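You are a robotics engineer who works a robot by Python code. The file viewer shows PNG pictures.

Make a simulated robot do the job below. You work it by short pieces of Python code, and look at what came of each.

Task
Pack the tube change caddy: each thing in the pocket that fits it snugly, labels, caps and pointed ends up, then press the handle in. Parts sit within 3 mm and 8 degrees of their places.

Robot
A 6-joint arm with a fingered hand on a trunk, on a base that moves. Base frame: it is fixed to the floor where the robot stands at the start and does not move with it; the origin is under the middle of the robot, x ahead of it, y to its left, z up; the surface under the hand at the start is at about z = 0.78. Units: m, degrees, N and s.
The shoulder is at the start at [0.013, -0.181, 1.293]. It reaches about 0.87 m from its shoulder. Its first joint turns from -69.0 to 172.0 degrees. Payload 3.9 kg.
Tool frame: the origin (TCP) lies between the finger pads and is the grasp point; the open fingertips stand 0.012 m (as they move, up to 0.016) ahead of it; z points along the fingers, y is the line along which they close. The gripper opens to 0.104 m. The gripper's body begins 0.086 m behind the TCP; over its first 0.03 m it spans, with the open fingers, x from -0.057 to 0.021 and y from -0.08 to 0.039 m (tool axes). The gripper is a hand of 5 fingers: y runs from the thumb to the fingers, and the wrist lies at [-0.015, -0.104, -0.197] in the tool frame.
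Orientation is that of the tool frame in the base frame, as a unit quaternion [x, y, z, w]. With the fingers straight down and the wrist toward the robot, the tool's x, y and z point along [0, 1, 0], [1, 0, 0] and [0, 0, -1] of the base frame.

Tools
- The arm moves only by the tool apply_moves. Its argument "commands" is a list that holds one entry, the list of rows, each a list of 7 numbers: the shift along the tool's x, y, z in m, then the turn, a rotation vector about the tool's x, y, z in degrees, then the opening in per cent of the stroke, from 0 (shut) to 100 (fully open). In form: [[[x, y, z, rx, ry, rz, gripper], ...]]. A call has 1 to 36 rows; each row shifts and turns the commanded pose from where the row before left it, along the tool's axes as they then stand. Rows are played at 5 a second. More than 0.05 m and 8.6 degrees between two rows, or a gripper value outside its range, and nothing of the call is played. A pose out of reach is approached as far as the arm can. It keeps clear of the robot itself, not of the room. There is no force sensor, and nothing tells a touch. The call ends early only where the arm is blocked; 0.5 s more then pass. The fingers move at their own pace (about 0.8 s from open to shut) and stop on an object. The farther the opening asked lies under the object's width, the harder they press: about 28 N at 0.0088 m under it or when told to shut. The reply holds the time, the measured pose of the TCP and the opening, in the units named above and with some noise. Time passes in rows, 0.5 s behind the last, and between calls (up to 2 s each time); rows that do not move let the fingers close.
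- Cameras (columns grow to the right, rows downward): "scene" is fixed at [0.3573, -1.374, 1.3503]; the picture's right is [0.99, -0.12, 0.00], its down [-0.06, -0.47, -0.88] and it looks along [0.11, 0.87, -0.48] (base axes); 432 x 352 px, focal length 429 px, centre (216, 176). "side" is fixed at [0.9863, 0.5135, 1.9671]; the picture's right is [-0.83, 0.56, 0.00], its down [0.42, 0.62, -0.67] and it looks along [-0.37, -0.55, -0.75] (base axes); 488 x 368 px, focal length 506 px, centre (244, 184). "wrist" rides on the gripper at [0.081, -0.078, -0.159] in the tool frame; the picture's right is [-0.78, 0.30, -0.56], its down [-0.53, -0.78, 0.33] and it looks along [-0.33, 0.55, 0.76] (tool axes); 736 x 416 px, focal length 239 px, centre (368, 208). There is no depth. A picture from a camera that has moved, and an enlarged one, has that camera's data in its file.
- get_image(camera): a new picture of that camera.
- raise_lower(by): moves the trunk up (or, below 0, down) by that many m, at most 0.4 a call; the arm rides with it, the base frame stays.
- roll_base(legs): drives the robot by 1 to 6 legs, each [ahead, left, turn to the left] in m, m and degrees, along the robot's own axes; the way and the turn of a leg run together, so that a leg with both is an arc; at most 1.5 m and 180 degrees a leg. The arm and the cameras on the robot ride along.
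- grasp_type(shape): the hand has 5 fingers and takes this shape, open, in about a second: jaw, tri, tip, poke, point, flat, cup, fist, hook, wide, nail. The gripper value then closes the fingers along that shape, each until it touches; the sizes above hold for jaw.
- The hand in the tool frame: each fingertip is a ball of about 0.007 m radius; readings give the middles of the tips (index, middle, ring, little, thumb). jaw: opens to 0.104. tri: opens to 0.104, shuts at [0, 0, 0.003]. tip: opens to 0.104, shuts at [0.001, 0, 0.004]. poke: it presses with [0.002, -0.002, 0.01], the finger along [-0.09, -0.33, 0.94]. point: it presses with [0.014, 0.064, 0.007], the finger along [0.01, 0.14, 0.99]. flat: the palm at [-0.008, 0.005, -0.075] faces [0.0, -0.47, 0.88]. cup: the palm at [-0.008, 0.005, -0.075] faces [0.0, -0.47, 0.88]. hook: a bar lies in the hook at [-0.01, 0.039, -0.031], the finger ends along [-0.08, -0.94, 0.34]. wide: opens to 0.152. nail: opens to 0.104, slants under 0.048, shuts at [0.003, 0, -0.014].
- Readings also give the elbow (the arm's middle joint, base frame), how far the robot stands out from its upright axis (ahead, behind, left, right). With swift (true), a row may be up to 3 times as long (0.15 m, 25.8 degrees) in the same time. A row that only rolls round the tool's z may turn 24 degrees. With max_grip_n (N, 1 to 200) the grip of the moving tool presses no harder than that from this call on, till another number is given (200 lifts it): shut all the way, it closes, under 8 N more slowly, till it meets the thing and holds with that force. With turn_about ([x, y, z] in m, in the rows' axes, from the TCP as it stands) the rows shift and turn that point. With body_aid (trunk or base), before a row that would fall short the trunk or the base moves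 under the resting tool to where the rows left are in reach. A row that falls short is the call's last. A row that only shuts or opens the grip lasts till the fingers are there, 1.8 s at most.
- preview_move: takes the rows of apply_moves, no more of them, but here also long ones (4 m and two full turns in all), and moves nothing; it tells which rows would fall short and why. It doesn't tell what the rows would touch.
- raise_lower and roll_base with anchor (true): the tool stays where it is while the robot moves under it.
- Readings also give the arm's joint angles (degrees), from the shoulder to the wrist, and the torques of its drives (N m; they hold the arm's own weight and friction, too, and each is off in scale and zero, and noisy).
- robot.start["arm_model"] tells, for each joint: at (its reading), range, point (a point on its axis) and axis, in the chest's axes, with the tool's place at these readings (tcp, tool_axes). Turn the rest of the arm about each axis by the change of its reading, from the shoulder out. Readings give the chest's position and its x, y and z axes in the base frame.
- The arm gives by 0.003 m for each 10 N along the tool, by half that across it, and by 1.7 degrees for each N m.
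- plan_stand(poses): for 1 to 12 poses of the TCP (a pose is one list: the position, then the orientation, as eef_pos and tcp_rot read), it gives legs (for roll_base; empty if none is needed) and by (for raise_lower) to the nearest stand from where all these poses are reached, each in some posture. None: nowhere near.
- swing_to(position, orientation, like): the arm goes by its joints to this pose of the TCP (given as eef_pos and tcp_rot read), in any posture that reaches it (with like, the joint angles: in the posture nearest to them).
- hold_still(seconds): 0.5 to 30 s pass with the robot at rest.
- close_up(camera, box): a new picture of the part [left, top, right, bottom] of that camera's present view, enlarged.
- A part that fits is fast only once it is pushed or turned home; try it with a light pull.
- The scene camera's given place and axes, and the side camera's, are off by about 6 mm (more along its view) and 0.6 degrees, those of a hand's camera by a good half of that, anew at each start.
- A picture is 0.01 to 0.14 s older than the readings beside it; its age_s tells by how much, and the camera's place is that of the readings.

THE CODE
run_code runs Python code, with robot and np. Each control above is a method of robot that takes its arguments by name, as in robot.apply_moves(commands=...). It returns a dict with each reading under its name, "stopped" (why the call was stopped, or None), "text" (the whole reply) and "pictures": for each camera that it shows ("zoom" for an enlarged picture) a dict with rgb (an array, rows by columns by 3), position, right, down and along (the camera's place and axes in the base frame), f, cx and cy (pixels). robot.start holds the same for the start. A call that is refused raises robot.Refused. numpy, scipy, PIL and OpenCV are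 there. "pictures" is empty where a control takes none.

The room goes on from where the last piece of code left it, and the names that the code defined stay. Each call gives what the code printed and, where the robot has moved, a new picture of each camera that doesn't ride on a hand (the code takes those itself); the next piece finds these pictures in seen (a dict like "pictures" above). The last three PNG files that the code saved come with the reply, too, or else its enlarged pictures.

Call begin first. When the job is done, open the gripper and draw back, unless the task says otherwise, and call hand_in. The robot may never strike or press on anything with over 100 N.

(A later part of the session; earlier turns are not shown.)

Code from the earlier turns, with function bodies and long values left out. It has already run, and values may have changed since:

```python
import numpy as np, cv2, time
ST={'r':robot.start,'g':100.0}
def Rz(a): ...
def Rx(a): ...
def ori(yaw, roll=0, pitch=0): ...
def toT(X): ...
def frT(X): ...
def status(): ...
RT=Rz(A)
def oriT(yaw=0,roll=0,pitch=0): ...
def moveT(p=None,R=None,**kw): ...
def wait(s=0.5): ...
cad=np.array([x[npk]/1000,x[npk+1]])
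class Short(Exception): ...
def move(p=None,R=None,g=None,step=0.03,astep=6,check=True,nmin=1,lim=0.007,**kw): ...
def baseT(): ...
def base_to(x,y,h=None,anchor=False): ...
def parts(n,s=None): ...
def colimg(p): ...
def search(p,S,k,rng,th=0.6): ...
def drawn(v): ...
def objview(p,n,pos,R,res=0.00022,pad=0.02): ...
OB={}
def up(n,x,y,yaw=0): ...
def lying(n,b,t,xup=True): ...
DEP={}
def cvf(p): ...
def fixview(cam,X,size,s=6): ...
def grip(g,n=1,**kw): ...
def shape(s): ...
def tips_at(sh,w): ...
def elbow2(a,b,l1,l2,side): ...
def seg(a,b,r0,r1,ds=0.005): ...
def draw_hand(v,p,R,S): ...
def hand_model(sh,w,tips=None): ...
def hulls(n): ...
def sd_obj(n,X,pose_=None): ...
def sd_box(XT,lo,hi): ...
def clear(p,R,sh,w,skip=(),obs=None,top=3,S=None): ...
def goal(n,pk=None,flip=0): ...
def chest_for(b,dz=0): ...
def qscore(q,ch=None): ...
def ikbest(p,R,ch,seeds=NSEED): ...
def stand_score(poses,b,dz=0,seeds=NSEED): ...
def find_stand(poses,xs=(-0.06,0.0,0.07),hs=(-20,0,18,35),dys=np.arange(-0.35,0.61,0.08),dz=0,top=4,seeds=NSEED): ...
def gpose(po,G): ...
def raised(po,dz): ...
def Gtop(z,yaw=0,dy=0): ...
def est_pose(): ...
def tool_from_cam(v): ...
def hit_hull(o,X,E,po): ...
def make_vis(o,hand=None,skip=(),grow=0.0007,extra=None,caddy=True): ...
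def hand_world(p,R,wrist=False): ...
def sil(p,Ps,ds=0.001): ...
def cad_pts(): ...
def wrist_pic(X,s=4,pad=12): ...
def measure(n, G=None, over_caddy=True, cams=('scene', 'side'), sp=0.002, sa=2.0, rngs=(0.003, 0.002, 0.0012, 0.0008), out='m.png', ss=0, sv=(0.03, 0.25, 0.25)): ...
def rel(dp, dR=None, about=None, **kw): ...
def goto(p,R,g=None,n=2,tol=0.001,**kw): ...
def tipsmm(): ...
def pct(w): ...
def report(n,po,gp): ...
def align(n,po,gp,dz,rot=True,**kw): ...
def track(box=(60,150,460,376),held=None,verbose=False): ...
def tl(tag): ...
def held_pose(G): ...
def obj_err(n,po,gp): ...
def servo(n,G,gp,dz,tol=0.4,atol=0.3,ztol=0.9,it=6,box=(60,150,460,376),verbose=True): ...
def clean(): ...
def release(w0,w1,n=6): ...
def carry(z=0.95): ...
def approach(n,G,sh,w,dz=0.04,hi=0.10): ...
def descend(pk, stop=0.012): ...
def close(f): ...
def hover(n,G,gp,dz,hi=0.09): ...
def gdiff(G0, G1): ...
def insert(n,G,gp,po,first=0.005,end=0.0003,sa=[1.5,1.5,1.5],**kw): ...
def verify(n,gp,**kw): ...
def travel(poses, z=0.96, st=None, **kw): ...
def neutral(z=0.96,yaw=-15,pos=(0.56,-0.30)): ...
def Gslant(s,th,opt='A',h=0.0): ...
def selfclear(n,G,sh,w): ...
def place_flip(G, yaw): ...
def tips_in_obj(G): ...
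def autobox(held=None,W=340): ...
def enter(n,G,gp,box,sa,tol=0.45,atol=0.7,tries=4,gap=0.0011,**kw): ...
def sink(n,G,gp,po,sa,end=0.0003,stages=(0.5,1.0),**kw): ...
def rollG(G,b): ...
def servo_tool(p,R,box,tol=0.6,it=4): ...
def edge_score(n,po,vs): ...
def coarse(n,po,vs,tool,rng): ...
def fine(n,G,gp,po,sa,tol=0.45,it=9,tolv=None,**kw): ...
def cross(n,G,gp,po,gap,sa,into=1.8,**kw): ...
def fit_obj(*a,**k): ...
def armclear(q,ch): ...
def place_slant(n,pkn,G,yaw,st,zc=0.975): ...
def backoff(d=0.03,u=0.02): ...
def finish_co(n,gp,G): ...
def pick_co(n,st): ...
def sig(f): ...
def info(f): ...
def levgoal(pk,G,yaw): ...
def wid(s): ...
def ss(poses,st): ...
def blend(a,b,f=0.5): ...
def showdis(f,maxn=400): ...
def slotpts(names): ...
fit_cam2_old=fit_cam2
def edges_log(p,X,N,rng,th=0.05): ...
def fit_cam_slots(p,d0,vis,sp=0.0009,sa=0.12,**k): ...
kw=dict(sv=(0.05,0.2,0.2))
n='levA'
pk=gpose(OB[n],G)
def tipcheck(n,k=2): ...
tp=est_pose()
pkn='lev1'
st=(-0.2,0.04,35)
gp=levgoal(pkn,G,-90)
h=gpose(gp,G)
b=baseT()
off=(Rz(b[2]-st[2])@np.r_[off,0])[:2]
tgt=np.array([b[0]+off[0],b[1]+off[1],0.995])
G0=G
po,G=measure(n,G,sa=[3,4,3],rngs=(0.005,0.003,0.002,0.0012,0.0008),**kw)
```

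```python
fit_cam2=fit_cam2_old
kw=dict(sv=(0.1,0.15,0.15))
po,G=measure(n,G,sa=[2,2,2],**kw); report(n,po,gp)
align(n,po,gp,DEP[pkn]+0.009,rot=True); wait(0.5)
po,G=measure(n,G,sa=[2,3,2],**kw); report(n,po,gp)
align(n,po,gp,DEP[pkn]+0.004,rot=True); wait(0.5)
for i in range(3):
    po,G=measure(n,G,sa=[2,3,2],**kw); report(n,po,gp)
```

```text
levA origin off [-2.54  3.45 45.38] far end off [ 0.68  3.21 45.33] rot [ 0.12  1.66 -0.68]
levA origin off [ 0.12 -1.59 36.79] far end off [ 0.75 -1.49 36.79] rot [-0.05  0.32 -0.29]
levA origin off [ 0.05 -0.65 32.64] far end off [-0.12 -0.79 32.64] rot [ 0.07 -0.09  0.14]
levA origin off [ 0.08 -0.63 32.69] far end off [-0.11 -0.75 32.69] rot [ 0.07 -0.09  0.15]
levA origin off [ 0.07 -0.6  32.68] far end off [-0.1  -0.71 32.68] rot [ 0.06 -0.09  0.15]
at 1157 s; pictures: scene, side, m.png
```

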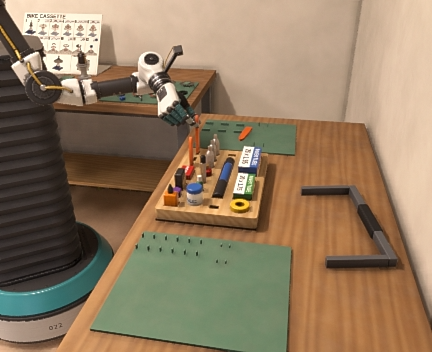

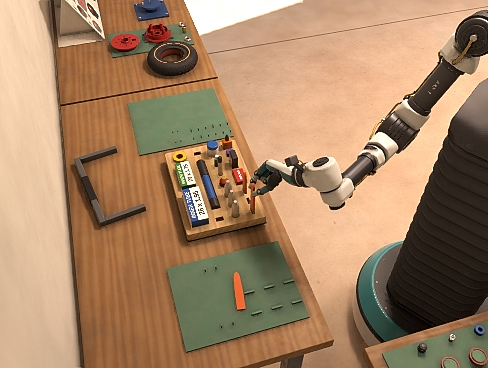

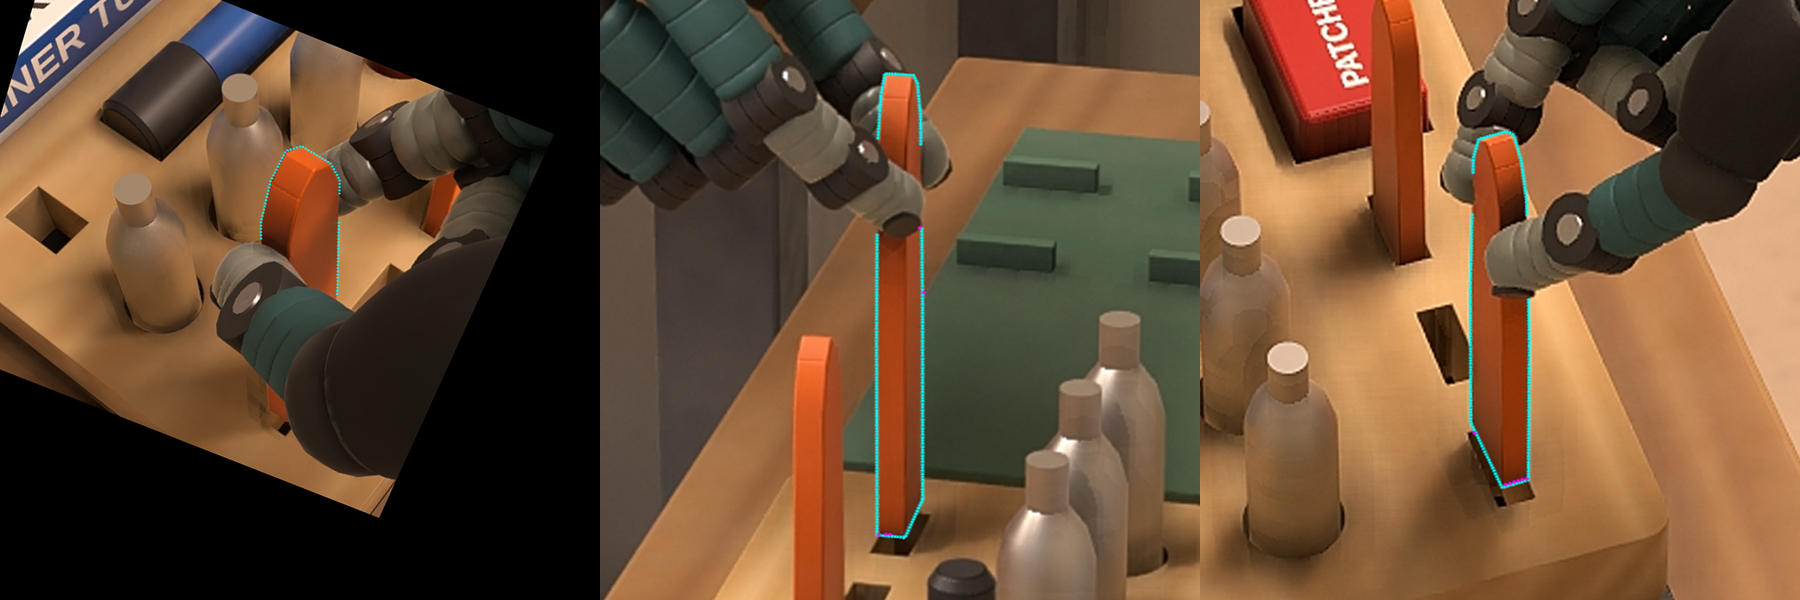

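```python
def lev_enter(n,G,gp,kw,tol=0.65,it=8,bias=(0,0)):
    g2=(gp[0]+frT([bias[0]/1000,bias[1]/1000,0]),gp[1])
    for i in range(it):
        po,G=measure(n,G,sa=[2,2,2],**kw); e,a=obj_err(n,po,g2); gap=(po[0][2]-cad[0])*1000
        print('  try',e[:2].round(2),'gap %.2f'%gap,a.round(2),ST['r']['gripper_width'])
        if np.abs(e[:2]).max()<tol and gap<2.8 and np.abs(a[:2]).max()<1.2 and abs(a[2])<2.0: break
        if np.abs(e[:2]).max()<1.5 and np.abs(a).max()<1.0:
            rel(frT([-e[0]*0.7/1000,-e[1]*0.7/1000,(1.7-gap)*0.8/1000]),check=False)
        else: align(n,po,g2,DEP[pkn]+0.0028,rot=True,check=False)
    else: raise Short('not aligned')
    rel(frT([-e[0]*0.5/1000,-e[1]*0.5/1000,-(gap+2.0)/1000]),step=0.002,check=False)
    G0=G; po,G=measure(n,G,sa=[2,2,2],**kw); report(n,po,gp); print('  ',gdiff(G0,G),tips_in_obj(G))
    return po,G
po,G=lev_enter(n,G,gp,kw)
```

```text
try [ 0.05 -0.59] gap 4.65 [ 0.06 -0.1   0.2 ] 0.014
  try [0.12 0.11] gap 1.85 [ 0.07 -0.08  0.19] 0.014
levA origin off [ 0.17  0.19 25.28] far end off [-0.01 -0.23 25.28] rot [ 0.22 -0.1   0.14]
   (array([ 0.0071, -0.2318, -0.0557]), array([-0.05  , -0.1116,  0.1748])) [[-1.6, 13.1, 85.6], [-0.5, -14.5, 85.5]]
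at 1160 s; pictures: scene, side, m.png
```

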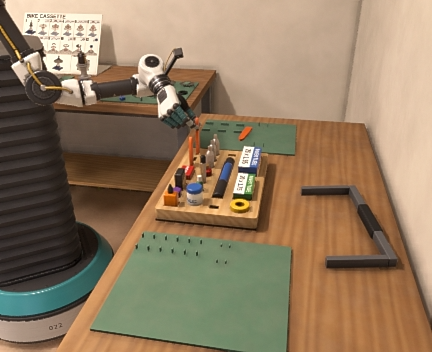

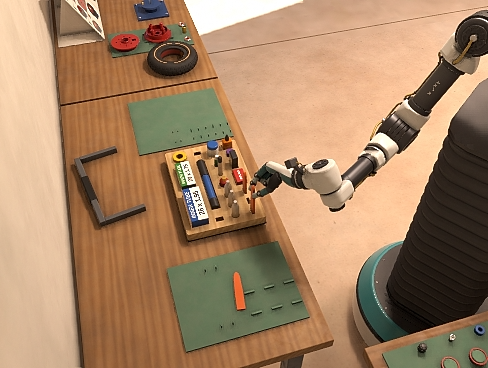

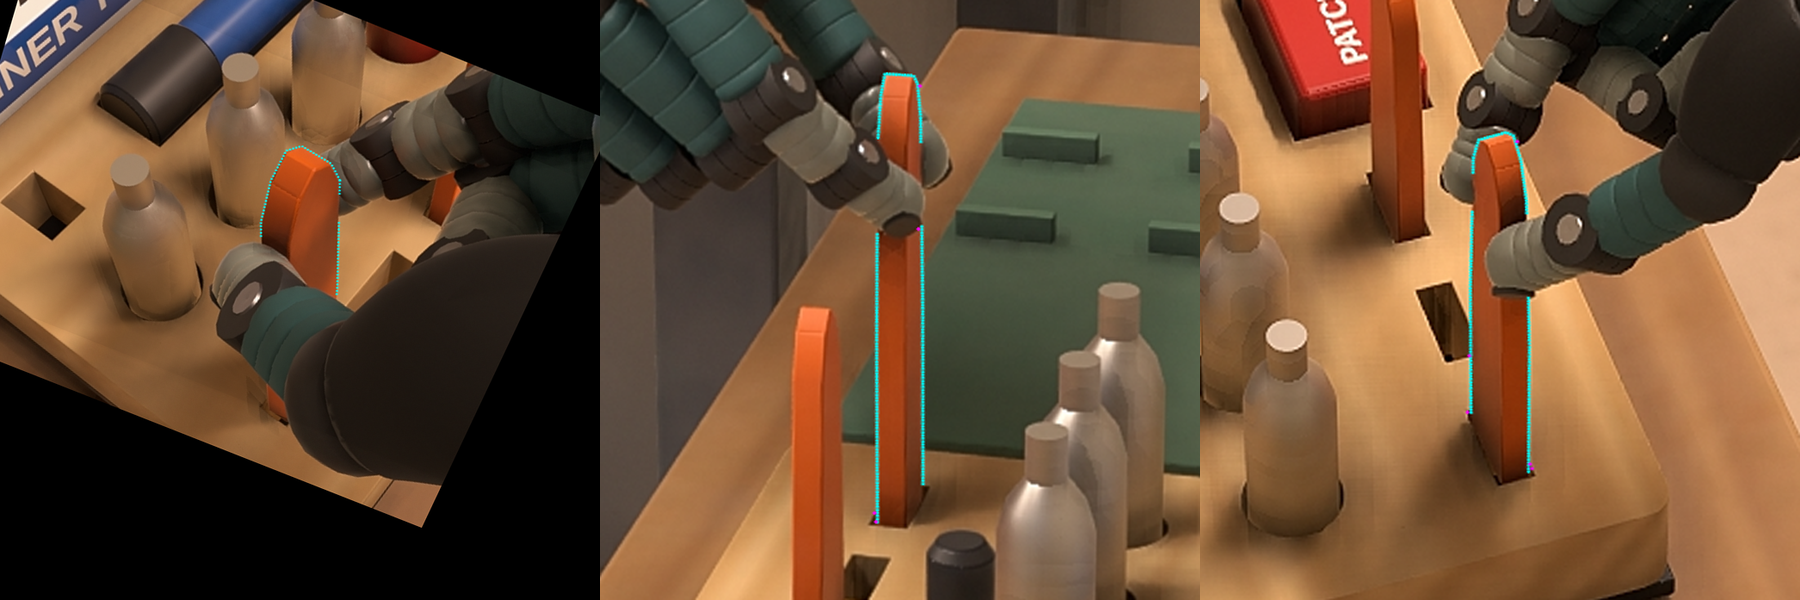

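```python
def lev_sink(n,G,gp,po,kw,stages=(0.014,0.004),bias=(0,0)):
    g2=(gp[0]+frT([bias[0]/1000,bias[1]/1000,0]),gp[1])
    for dz in stages:
        align(n,po,g2,dz,rot=True,step=0.002,check=False)
        G0=G
        po,G=measure(n,G,sa=[2,2,2],**kw); report(n,po,gp); print('  ',gdiff(G0,G),tips_in_obj(G),ST['r']['gripper_width'])
        if po[0][2]-gp[0][2]>dz+0.003: raise Short('stuck')
    e,a=obj_err(n,po,g2)
    rel(frT([-e[0]*0.6/1000,-e[1]*0.6/1000,-(e[2]-0.2)/1000]),step=0.002,check=False)
    po,G=measure(n,G,sa=[2,2,2],**kw); report(n,po,gp)
    return po,G
po,G=lev_sink(n,G,gp,po,kw)
if po[0][2]-gp[0][2]<0.0015:
    release(0.014,0.025,8)
    OB[n]=po
    po,_=measure(n,None,sa=[2,2,2],**kw); report(n,po,gp); OB[n]=po
    rel(frT([-0.020,0,0.010]),step=0.004,check=False)
    rel(frT([-0.015,0,0.025]),step=0.01)
    po,_=measure(n,None,sa=[2,2,2],**kw); report(n,po,gp); OB[n]=po
```

```text
levA origin off [ 0.07 -0.23 14.19] far end off [-0.32 -0.75 14.19] rot [ 0.27 -0.2   0.08]
   (array([ 0.1387, -0.1794,  0.0304]), array([0.0597, 0.1175, 0.0886])) [[-1.6, 13.1, 85.6], [-0.6, -14.4, 85.4]] 0.014
levA origin off [0.14 0.63 3.59] far end off [ 0.09 -0.02  3.59] rot [ 0.33 -0.02 -0.47]
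   (array([-0.189 ,  0.005 , -0.0485]), array([-0.0791, -0.1326,  0.0441])) [[-1.6, 13.1, 85.7], [-0.6, -14.4, 85.5]] 0.014
levA origin off [-0.37 -0.21  0.5 ] far end off [-0.53 -0.49  0.5 ] rot [ 0.14 -0.08 -0.44]
levA origin off [-0.31 -0.24  0.53] far end off [-0.34 -1.06  0.53] rot [ 0.43 -0.01 -2.24]
levA origin off [-0.28 -0.68  0.36] far end off [-0.38 -1.07  0.36] rot [ 0.2  -0.05 -2.34]
at 1171 s; pictures: scene, side, m.png
```

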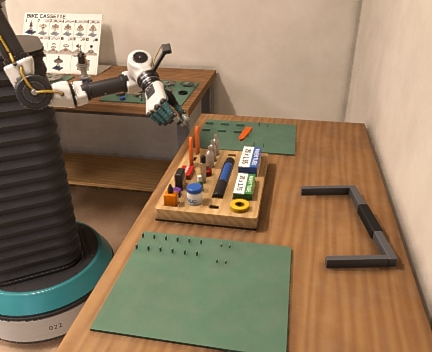

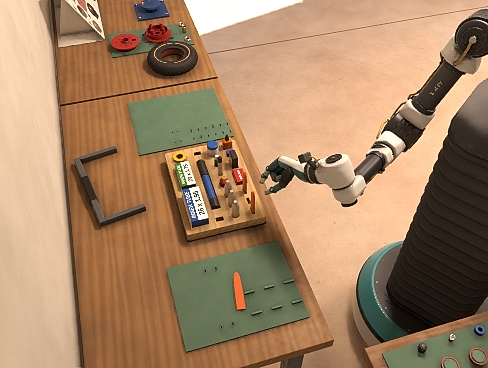

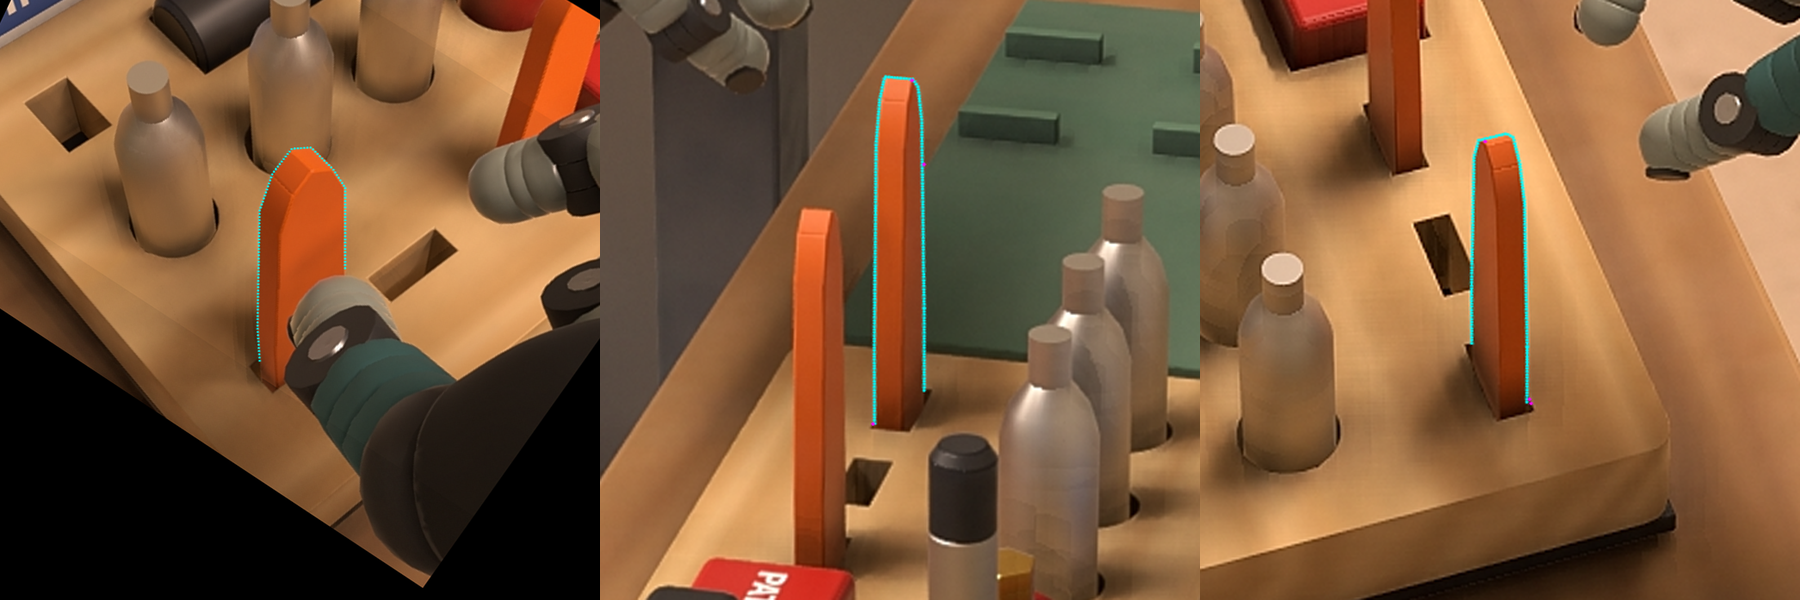

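```python
rel(frT([-0.0,0,0.03]),step=0.015); carry(0.99)
print((RT.T@OB[n][1]).round(3))
for z in [0.092,0.096,0.10]:
  for lean in [0,-15,15]:
    G=(np.array([0,0,z]),OB[n][1].T@RT@Rx(lean)@ori(0))
    # heading made true to the lever
    fl=np.degrees(np.arctan2(G[1][1,1],G[1][0,1])); G=(G[0],Rz(round(fl/180)*180-fl)@G[1]) if lean==0 else G
    pk=gpose(OB[n],G); gp=goal(n,'lev2',flip=180); h=gpose(gp,G)
    print(z,lean,(RT.T@h[1])[:,1].round(2),selfclear(n,G,'tip',0.004),selfclear(n,G,'tip',0.018),clear(pk[0],pk[1],'tip',0.02,skip=(n,),top=2),clear(h[0],h[1],'tip',0.018,skip=(n,),top=2))
```

```text
[[-1.    -0.006 -0.001]
 [ 0.006 -1.    -0.004]
 [-0.001 -0.004  1.   ]]
0.092 0 [ 1.  0. -0.] (5.2, 'f1') (4.1, 'f1') [(9.9, 'co1', 'f0'), (24.7, 'levB', 'f3')] [(3.6, 'levB', 'f3'), (10.6, 'co2', 'f0')]
0.092 -15 [ 1.    0.01 -0.  ] (4.1, 'f1') (2.7, 'f1') [(9.9, 'co1', 'f0'), (30.7, 'co2', 'f2')] [(11.1, 'co2', 'f0'), (12.8, 'levB', 'f3')]
0.092 15 [ 1.    0.01 -0.  ] (6.8, 'f1') (6.2, 'f1') [(10.3, 'co1', 'f0'), (13.6, 'levB', 'f3')] [(-0.1, 'levB', 'f2'), (10.3, 'co2', 'f0')]
0.096 0 [ 1.  0. -0.] (7.4, 'f1') (6.6, 'f1') [(10.3, 'co1', 'f0'), (26.1, 'levB', 'f3')] [(6.8, 'levB', 'f3'), (11.6, 'co2', 'f0')]
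0.096 -15 [ 1.    0.01 -0.  ] (7.2, 'f1') (6.2, 'f1') [(10.7, 'co1', 'f0'), (34.4, 'co2', 'f1')] [(11.5, 'co2', 'f0'), (16.8, 'levB', 'f3')]
0.096 15 [ 1.    0.01 -0.  ] (7.5, 'f4') (9.1, 'f1') [(10.4, 'co1', 'f0'), (15.3, 'levB', 'f3')] [(2.5, 'levB', 'f3'), (11.4, 'co2', 'f0')]
0.1 0 [ 1.  0. -0.] (7.5, 'f4') (9.7, 'f1') [(13.9, 'co1', 't0'), (28.4, 'levB', 'f3')] [(10.8, 'levB', 'f3'), (13.0, 'co2', 'f0')]
0.1 -15 [ 1.    0.01 -0.  ] (7.5, 'f4') (10.2, 'f1') [(12.9, 'co1', 'f0'), (34.5, 'co2', 'f1')] [(12.1, 'co2', 'f0'), (20.8, 'levB', 'f3')]
0.1 15 [ 1.    0.01 -0.  ] (7.5, 'f4') (11.7, 'f1') [(13.9, 'co1', 't0'), (17.0, 'levB', 'f3')] [(3.7, 'levB', 'f3'), (13.4, 'co2', 'f0')]
at 1173 s; pictures: scene, side
```

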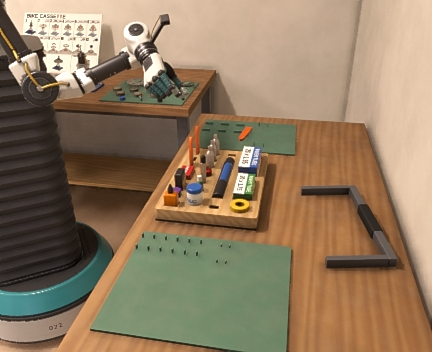

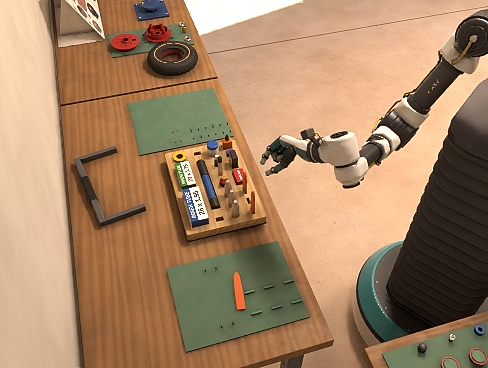

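```python
Rl=OB[n][1]
G=(np.array([0,0,0.0985]),Rz(180)@Rx(-8)@ori(0))
pk=gpose(OB[n],G); gp=goal(n,'lev2',flip=180); h=gpose(gp,G)
print((RT.T@pk[1]).round(2),clear(pk[0],pk[1],'tip',0.02,skip=(n,),top=2),clear(h[0],h[1],'tip',0.018,skip=(n,),top=2))
res=[]
for st in [(-0.2,0.04,35),(-0.2,0.04,22),(-0.15,0.04,25),(-0.15,0.04,15),(-0.2,0.04,12)]:
    r=ss([pk,raised(pk,0.09),h],st); print(st,r); res.append((r[0],st))
st=max(res)[1]; print(st)
b=baseT()
moveT([0.47,-0.09,0.99],oriT(-20),astep=5); status()
base_to(*st); status()
approach(n,G,'tip',0.020,dz=0.032); status()
po,_=measure(n,None,sa=[1,1,2],**kw); report(n,po,goal(n,'lev1',flip=180)); OB[n]=po
```

```text
[[ 0.01  1.    0.  ]
 [ 0.99 -0.01 -0.14]
 [-0.14  0.   -0.99]] [(12.0, 'co1', 'f0'), (31.2, 'co2', 'f1')] [(11.8, 'co2', 'f0'), (14.8, 'levB', 'f3')]
(-0.2, 0.04, 35) (29.5, [[17, 31, 83, 4, -72, 31], [21, 36, 92, 10, -86, 30], [13, 37, 84, 11, -69, 31]])
(-0.2, 0.04, 22) (30.1, [[33, 12, 68, -8, -68, 17], [38, 13, 78, -6, -82, 14], [31, 17, 70, -3, -68, 15]])
(-0.15, 0.04, 25) (25.5, [[21, 16, 86, -6, -75, 21], [26, 18, 96, -3, -90, 19], [18, 22, 88, 0, -74, 22]])
(-0.15, 0.04, 15) (16.5, [[29, 2, 76, -14, -71, 13], [35, 3, 85, -13, -85, 9], [28, 8, 78, -8, -71, 11]])
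(-0.2, 0.04, 12) (23.2, [[42, 0, 55, -15, -62, 13], [45, 0, 66, -14, -76, 9], [41, 4, 57, -10, -62, 9]])
(-0.2, 0.04, 22)
t 1176.8 T-pos [ 0.4705 -0.0914  0.9921] w 0.0247 q [ 18.7  36.  100.6   6.3 -95.8  52.9] base [-0.1805, 0.0966, 17.8] trunk [-0.396, 0.061]
t 1178.6 T-pos [ 0.4226 -0.2417  0.9917] w 0.0247 q [ 18.5  36.2 100.7   6.3 -95.8  53.1] base [-0.1786, 0.0995, 4.5] trunk [-0.396, 0.061]
clear [(12.0, 'co1', 'f0'), (31.2, 'co2', 'f1'), (34.5, 'levB', 'f3')]
t 1183.1 T-pos [ 0.4968 -0.0968  0.9183] w 0.0196 q [ 33.4  12.3  74.   -7.7 -73.5  16.1] base [-0.1786, 0.0995, 4.5] trunk [-0.396, 0.061]
levA origin off [-0.33 -0.71  0.3 ] far end off [-0.4  -1.14  0.3 ] rot [ 0.22 -0.03 -0.16]
at 1184 s; pictures: scene, side, m.png
```

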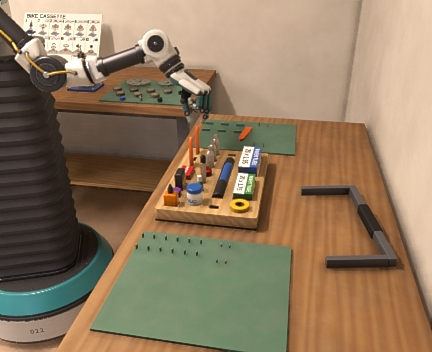

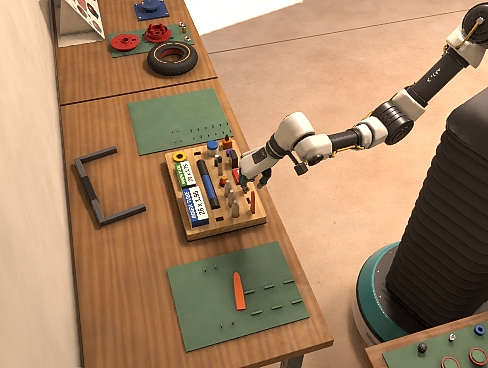

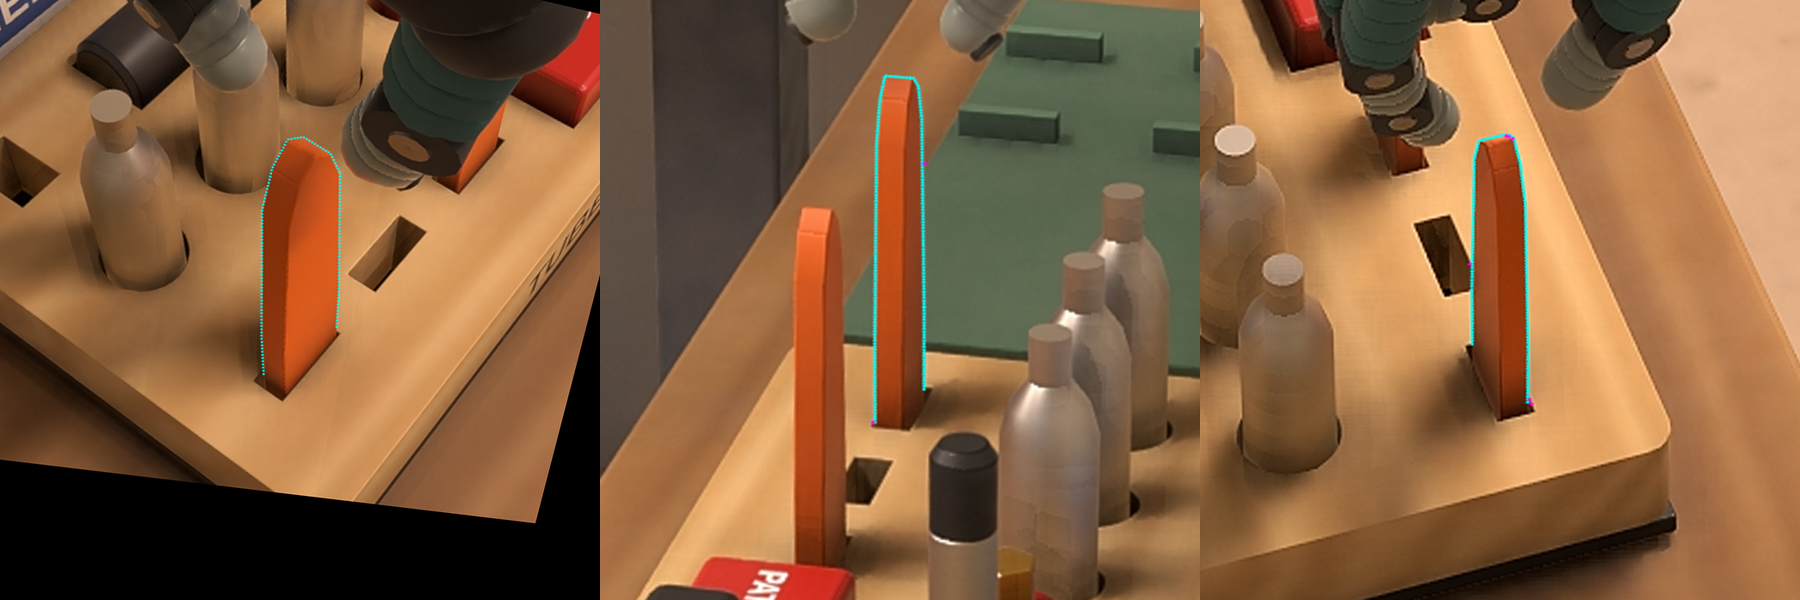

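```python
pk=gpose(OB[n],G)
descend(pk)
po,_=measure(n,None,sa=[1,1,2],**kw); tp=ST['tool']; d=pk[0]-tp[0]; print('tool off',toT(-d)*1000)
if np.linalg.norm(d[:2])>0.0007:
    rel(d,check=False); wait(0.5); po,_=measure(n,None,sa=[1,1,2],**kw); tp=ST['tool']; print('tool off',toT(tp[0]-pk[0])*1000)
Gx=(po[1].T@(tp[0]-po[0]),po[1].T@tp[1]); print(tips_in_obj(Gx))
close(8)
gp1=goal(n,'lev1',flip=180)
po,_=measure(n,None,sa=[2,3,3],**kw); report(n,po,gp1); tp=ST['tool']; G=(po[1].T@(tp[0]-po[0]),po[1].T@tp[1]); print(tips_in_obj(G))
```

```text
at pick, off [ 1.1 -1.3  1. ] corr [-0.7 -0.5 -0.3]
tool off [ 0.748  -1.2021 -0.0371]
tool off [-0.3932  0.5357 -0.1921]
[[-17.0, -0.1, 94.0], [17.9, -0.6, 96.1]]
w 0.0014 [[0.5, 6.0, 3.8], [-8.4, -3.0, -56.2], [-24.9, -6.1, -63.9], [-37.2, -6.0, -68.9], [0.3, -11.5, 2.7]]
levA origin off [ 0.27 -0.15  0.58] far end off [-2.6  -1.18  0.54] rot [ 0.5  -1.48  2.11]
[[-7.4, -0.1, 94.0], [10.1, -0.8, 95.6]]
at 1193 s; pictures: scene, side, m.png
```

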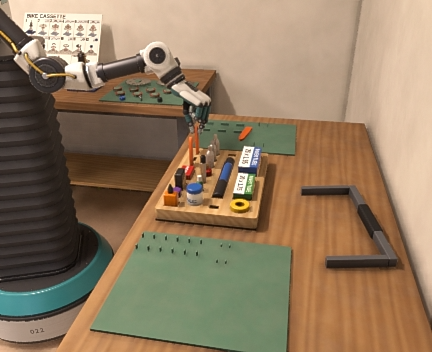

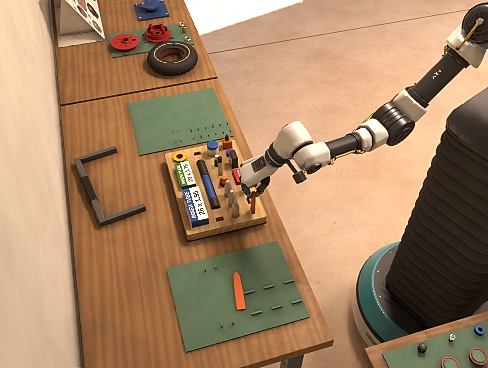

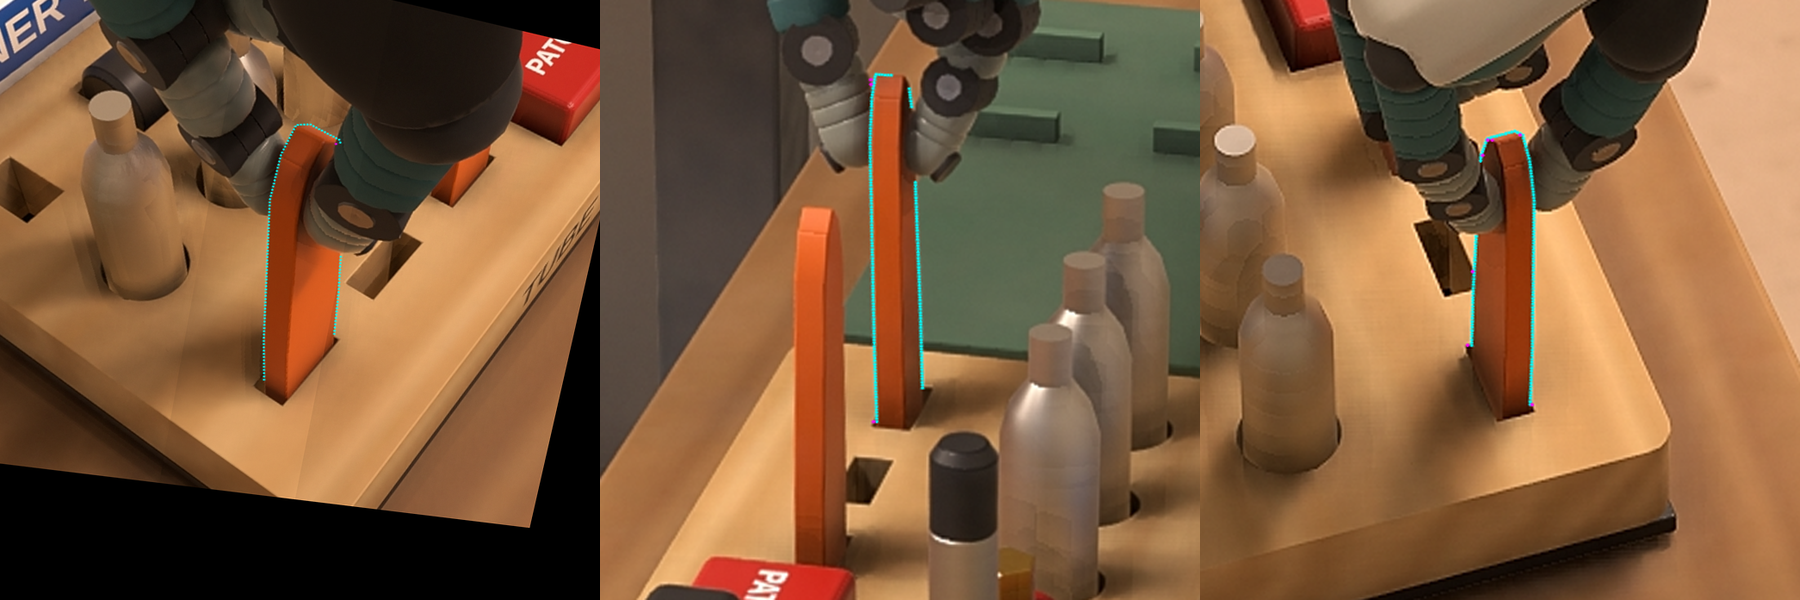

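```python
measure0=measure
def measure(n,G=None,**k):
    if G is None or ST['r']['gripper_width']>0.004: return measure0(n,G,**k)
    old=OB[n]; wait(0.5); p,R=est_pose(); Ro=R@G[1].T; OB[n]=(p-Ro@G[0],Ro)
    try: po,_=measure0(n,None,**k)
    finally: OB[n]=old
    tp=ST['tool']; return po,(po[1].T@(tp[0]-po[0]),po[1].T@tp[1])
rel(frT([0.002,0.0008,0.003]),step=0.002,check=False)
po,G=measure(n,G,sa=[2,3,3],**kw); report(n,po,gp1)
rel([0,0,0.014],step=0.003,check=False)
po,G=measure(n,G,sa=[2,3,3],**kw); report(n,po,gp1)
rel([0,0,0.021],step=0.003,check=False)
G0=G; po,G=measure(n,G,sa=[3,4,3],rngs=(0.005,0.003,0.002,0.0012,0.0008),**kw); report(n,po,gp1); print(gdiff(G0,G),tips_in_obj(G),ST['r']['gripper_width'])
```

```text
levA origin off [-0.41 -0.36  2.38] far end off [-0.37 -0.52  2.38] rot [0.09 0.02 1.76]
levA origin off [-0.51 -0.6  17.97] far end off [ 0.87 -1.84 17.95] rot [0.64 0.7  1.63]
levA origin off [-3.49 -0.37 39.25] far end off [ 1.24 -0.18 39.15] rot [-0.06  2.43  1.66]
(array([-1.3902, -2.7257,  0.0128]), array([ 1.6955, -0.855 , -0.2388])) [[-8.5, 0.1, 94.4], [8.9, -0.5, 95.0]] 0.0014
at 1200 s; pictures: scene, side, m.png
```

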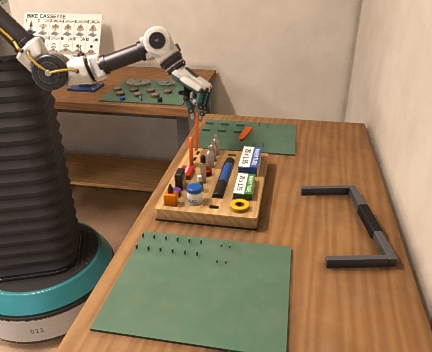

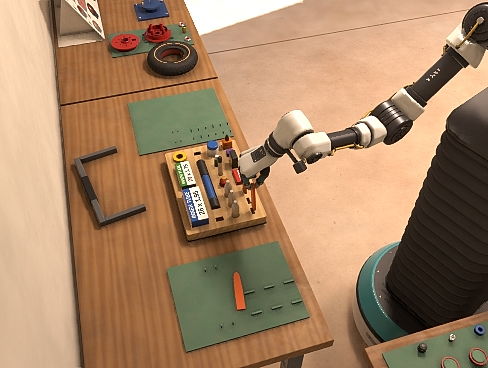

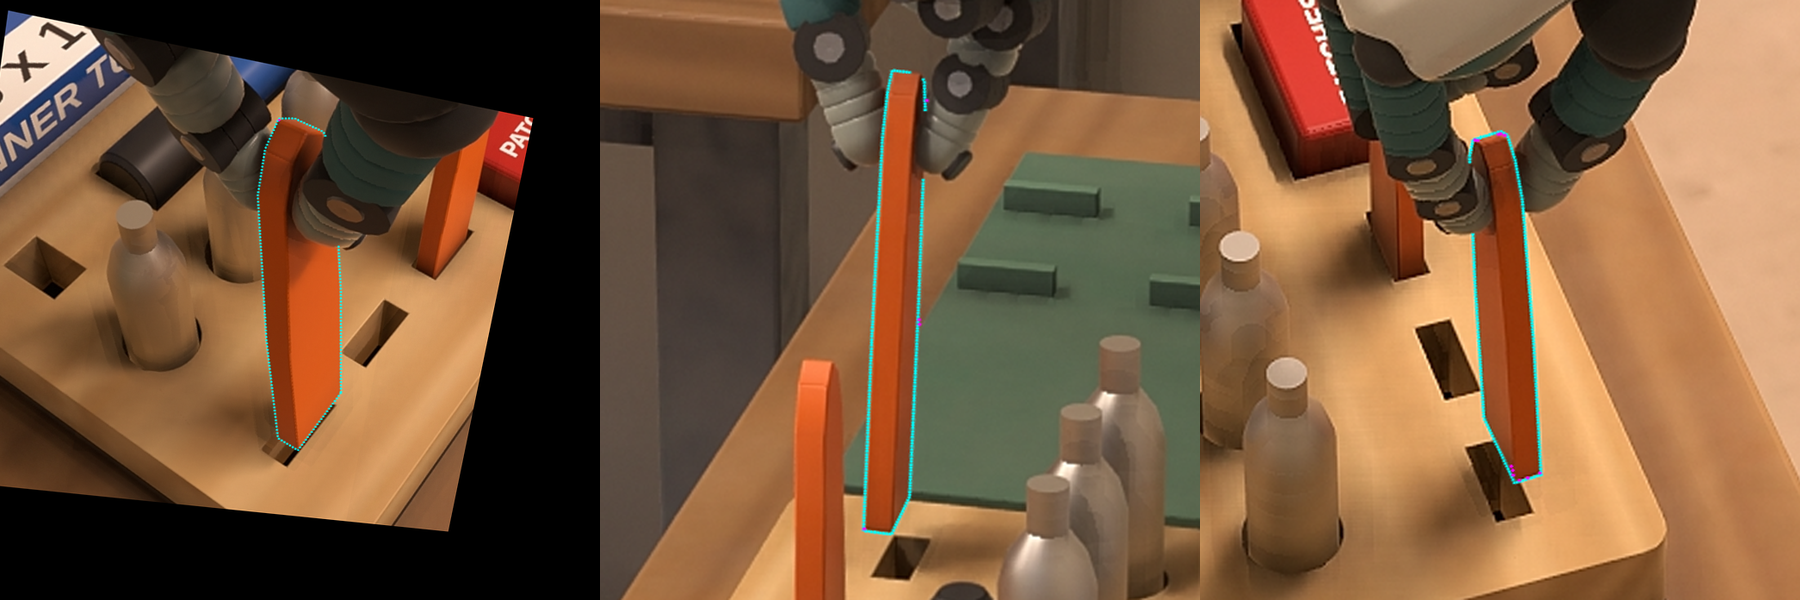

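```python
pkn='lev2'; gp=goal(n,pkn,flip=180)
align(n,po,gp,DEP[pkn]+0.010,rot=True,step=0.006); wait(0.5)
po,G=measure(n,G,sa=[2,3,3],**kw); report(n,po,gp)
align(n,po,gp,DEP[pkn]+0.004,rot=True,step=0.003); wait(0.5)
po,G=lev_enter(n,G,gp,kw,tol=0.55)
```

```text
levA origin off [ 0.48  0.17 38.47] far end off [ 0.32  0.34 38.47] rot [-0.09 -0.08  0.15]
  try [-0.07  0.61] gap 4.45 [-0.03 -0.05  0.13] 0.0014
  try [0.48 0.06] gap 2.19 [ 0.02 -0.02  0.14] 0.0014
levA origin off [-0.55 -0.69 25.4 ] far end off [-0.6  -0.71 25.4 ] rot [ 0.01 -0.02  0.25]
   (array([ 0.0773, -0.0187,  0.0654]), array([-0.0199,  0.0412, -0.1172])) [[-8.5, 0.1, 94.5], [8.9, -0.6, 95.1]]
at 1209 s; pictures: scene, side, m.png
```

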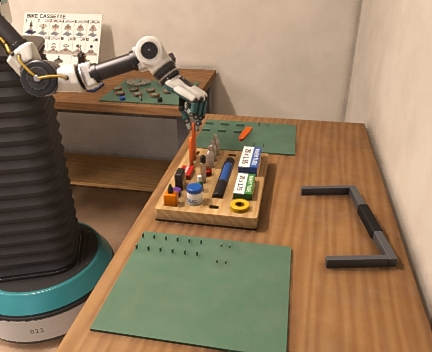

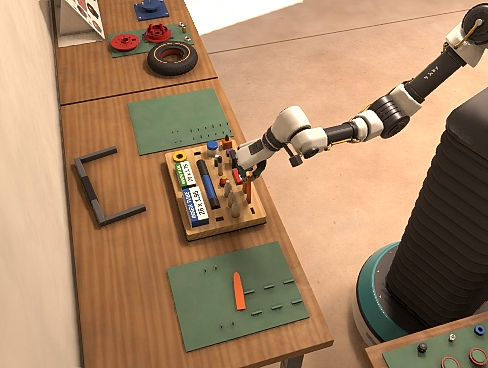

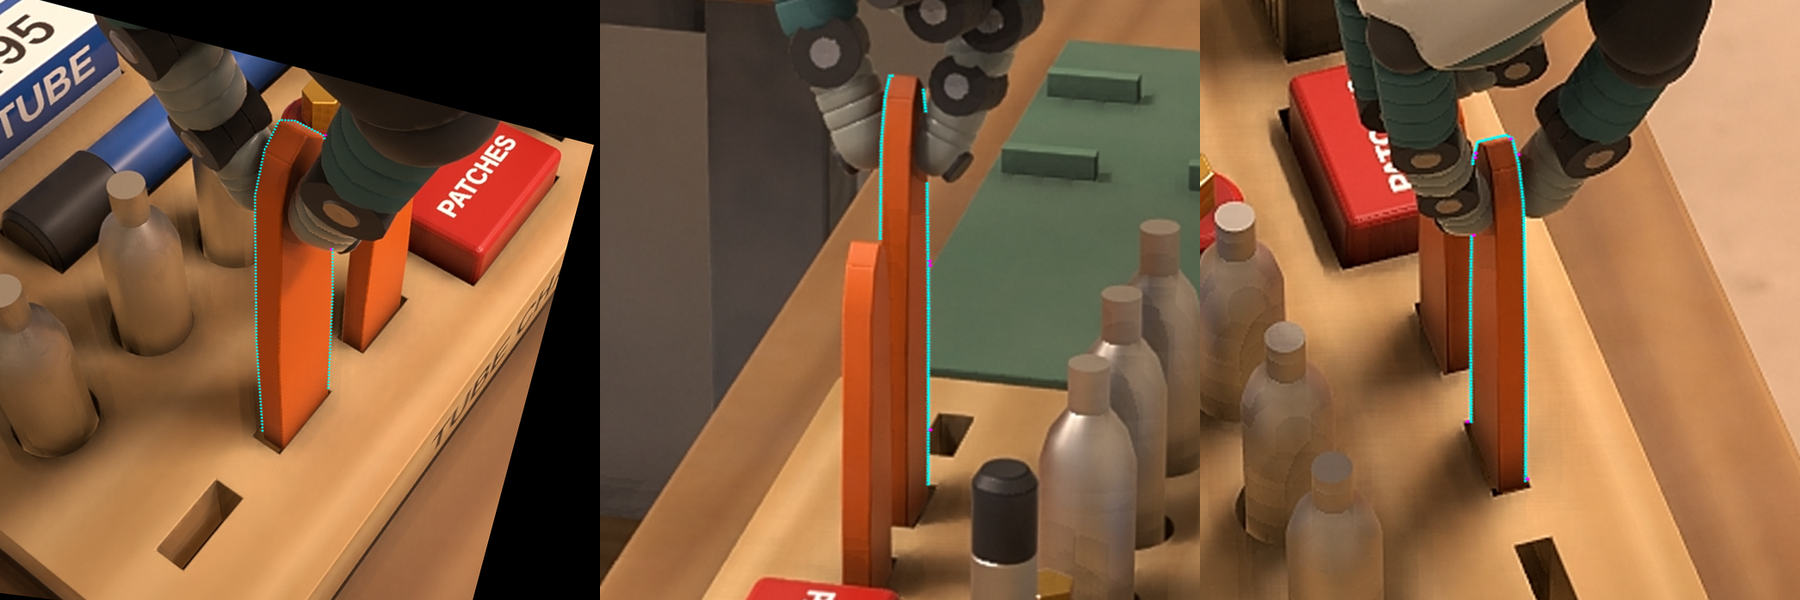

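```python
po,G=lev_sink(n,G,gp,po,kw,bias=(0,-0.6))
print(tipsmm())
if po[0][2]-gp[0][2]<0.0015:
    release(0.0,0.003,3)
    OB[n]=po; po,_=measure(n,None,sa=[2,2,2],**kw); report(n,po,gp); print(tipsmm()); OB[n]=po
    p,R=ST['cmd']; move(p+frT([-0.0015,0,0]),R,g=pct(0.009),nmin=4,check=False)
    release(0.009,0.018,4)
    po,_=measure(n,None,sa=[2,2,2],**kw); report(n,po,gp); OB[n]=po; print(tipsmm())
    rel([0,0,0.035],step=0.006)
    verify(n,gp,sa=[2,2,2],**kw)
    po,_=measure('levB',None,sa=[1,1,2],out=None,**kw); report('levB',po,goal('levB','lev3',flip=180))
```

```text
levA origin off [-0.43  0.05 14.28] far end off [ 0.58  0.24 14.27] rot [-0.11  0.52 -2.14]
   (array([ 0.26  , -1.0458, -0.1438]), array([ 0.8366, -0.2093,  2.2665])) [[-8.0, -0.2, 94.2], [8.5, -0.5, 95.9]] 0.0022
levA origin off [-0.43 -0.58  3.18] far end off [-0.38 -1.3   3.17] rot [0.37 0.02 0.54]
   (array([0.2406, 0.3101, 0.1535]), array([-0.3357,  0.3358, -0.8569])) [[-7.7, -0.5, 94.5], [8.5, 0.4, 94.8]] 0.0012
levA origin off [ 0.26 -0.77  0.35] far end off [ 0.26 -1.45  0.35] rot [ 0.35 -0.    0.53]
[[0.8, 6.3, 4.1], [-8.7, -1.6, -57.8], [-24.8, -3.3, -64.5], [-36.9, -4.8, -69.9], [-0.4, -9.9, 3.1]]
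levA origin off [ 0.43 -0.59  0.34] far end off [ 0.08 -1.6   0.33] rot [ 0.52 -0.18  0.47]
[[1.1, 8.8, 5.2], [-8.9, -2.7, -58.7], [-24.8, -3.3, -64.5], [-36.9, -4.8, -69.9], [0.2, -11.9, 3.1]]
levA origin off [ 0.62  0.6  -0.01] far end off [ 0.64  0.12 -0.01] rot [0.25 0.01 1.83]
[[0.1, 16.2, 4.2], [-8.5, -2.9, -47.3], [-24.8, -7.0, -54.3], [-35.7, -8.1, -62.1], [-0.3, -17.1, 3.0]]
levA origin off [0.6  0.71 0.2 ] far end off [0.52 0.29 0.2 ] rot [ 0.21 -0.05  1.79]
levB origin off [0.18 1.11 0.74] far end off [ 0.14 -0.1   0.73] rot [ 0.62 -0.03  1.05]
at 1224 s; pictures: scene, side, m.png
```

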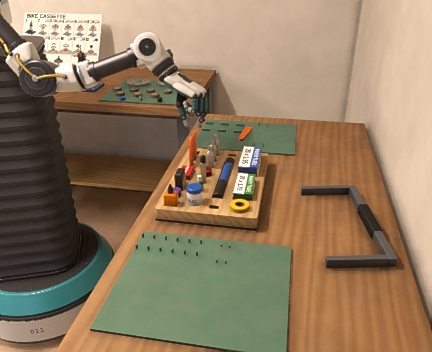

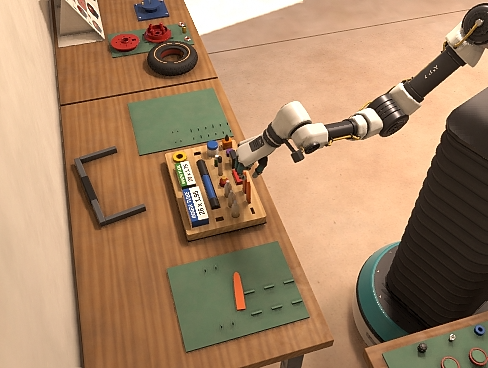

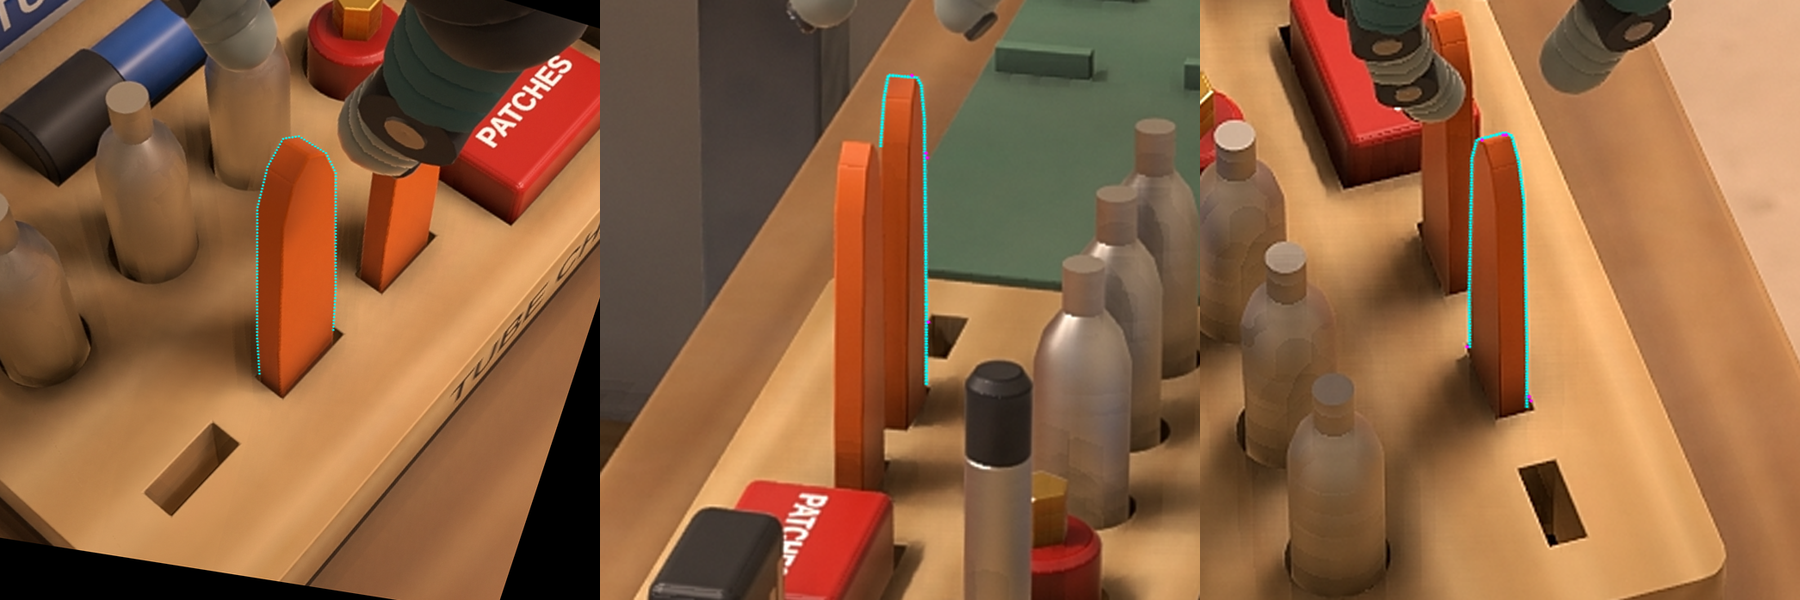

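```python
carry(0.985)
n='levC'
# final pinch options at the left slot
for th in [45,52,60,68]:
    for s in [0.085,0.090,0.094,0.097]:
        G=Gslant(s,th,'A'); gp=levgoal('lev1',G,90); h=gpose(gp,G)
        print(th,s,[clear(h[0]+frT([0,dy,0]),h[1],'tip',wid(s)+dw,skip=(n,),top=1) for dw,dy in [(-0.004,0),(0.001,0),(0.004,0.0015)]])
Gn=Gslant(0.064,90,'A'); pk=gpose(OB[n],Gn); print(toT(pk[0]),(RT.T@pk[1]).round(2))
for st in [(-0.1,0.04,35),(-0.05,0.04,35),(-0.1,0.04,42),(-0.14,0.04,38)]:
    print(st,ss([pk,raised(pk,0.08),(pk[0]+frT([-0.025,0.036,0.008]),pk[1])],st))
```

```text
45 0.085 [[(1.1, 'levA', 't4')], [(0.6, 'levA', 't4')], [(0.8, 'levA', 't4')]]
45 0.09 [[(1.9, 'levA', 't4')], [(0.9, 'levA', 't4')], [(0.8, 'levA', 't4')]]
45 0.094 [[(3.5, 'levA', 't4')], [(1.4, 'levA', 't4')], [(1.6, 'levA', 't4')]]
45 0.097 [[(3.5, 'levA', 'f4')], [(2.5, 'levA', 't4')], [(2.7, 'levA', 't4')]]
52 0.085 [[(2.3, 'levA', 't4')], [(0.5, 'levA', 't4')], [(0.7, 'levA', 't4')]]
52 0.09 [[(2.3, 'levA', 't4')], [(1.0, 'levA', 't4')], [(1.2, 'levA', 't4')]]
52 0.094 [[(2.9, 'levA', 't4')], [(1.7, 'levA', 't4')], [(1.8, 'levA', 't4')]]
52 0.097 [[(4.1, 'levA', 't4')], [(2.2, 'levA', 't4')], [(2.2, 'levA', 't4')]]
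60 0.085 [[(2.7, 'levA', 't4')], [(0.5, 'levA', 't4')], [(0.7, 'levA', 't4')]]
60 0.09 [[(3.3, 'levA', 't4')], [(1.0, 'levA', 't4')], [(1.2, 'levA', 't4')]]
60 0.094 [[(3.6, 'levA', 't4')], [(1.4, 'levA', 't4')], [(1.6, 'levA', 't4')]]
60 0.097 [[(3.6, 'levA', 't4')], [(2.4, 'levA', 't4')], [(2.5, 'levA', 't4')]]
68 0.085 [[(2.7, 'levA', 't4')], [(0.5, 'levA', 't4')], [(0.6, 'levA', 't4')]]
68 0.09 [[(3.2, 'levA', 't4')], [(0.9, 'levA', 't4')], [(1.1, 'levA', 't4')]]
68 0.094 [[(3.6, 'levA', 't4')], [(1.3, 'levA', 't4')], [(1.5, 'levA', 't4')]]
68 0.097 [[(4.1, 'levA', 't4')], [(1.8, 'levA', 't4')], [(2.0, 'levA', 't4')]]
[0.6067 0.1252 0.7933] [[ 0.15  0.99  0.  ]
 [ 0.99 -0.15 -0.  ]
 [-0.    0.   -1.  ]]
(-0.1, 0.04, 35) (18.4, [[41, 4, 35, -28, -50, 56], [39, 4, 55, -23, -66, 46], [40, -1, 40, -32, -55, 57]])
(-0.05, 0.04, 35) (11.0, [[30, 1, 55, -28, -59, 53], [30, 1, 70, -25, -73, 45], [29, -4, 57, -33, -62, 55]])
(-0.1, 0.04, 42) (23.9, [[34, 10, 47, -22, -56, 55], [33, 12, 64, -17, -71, 49], [33, 6, 51, -26, -60, 57]])
(-0.14, 0.04, 38) (-99.0, None)
at 1225 s; pictures: scene, side
```

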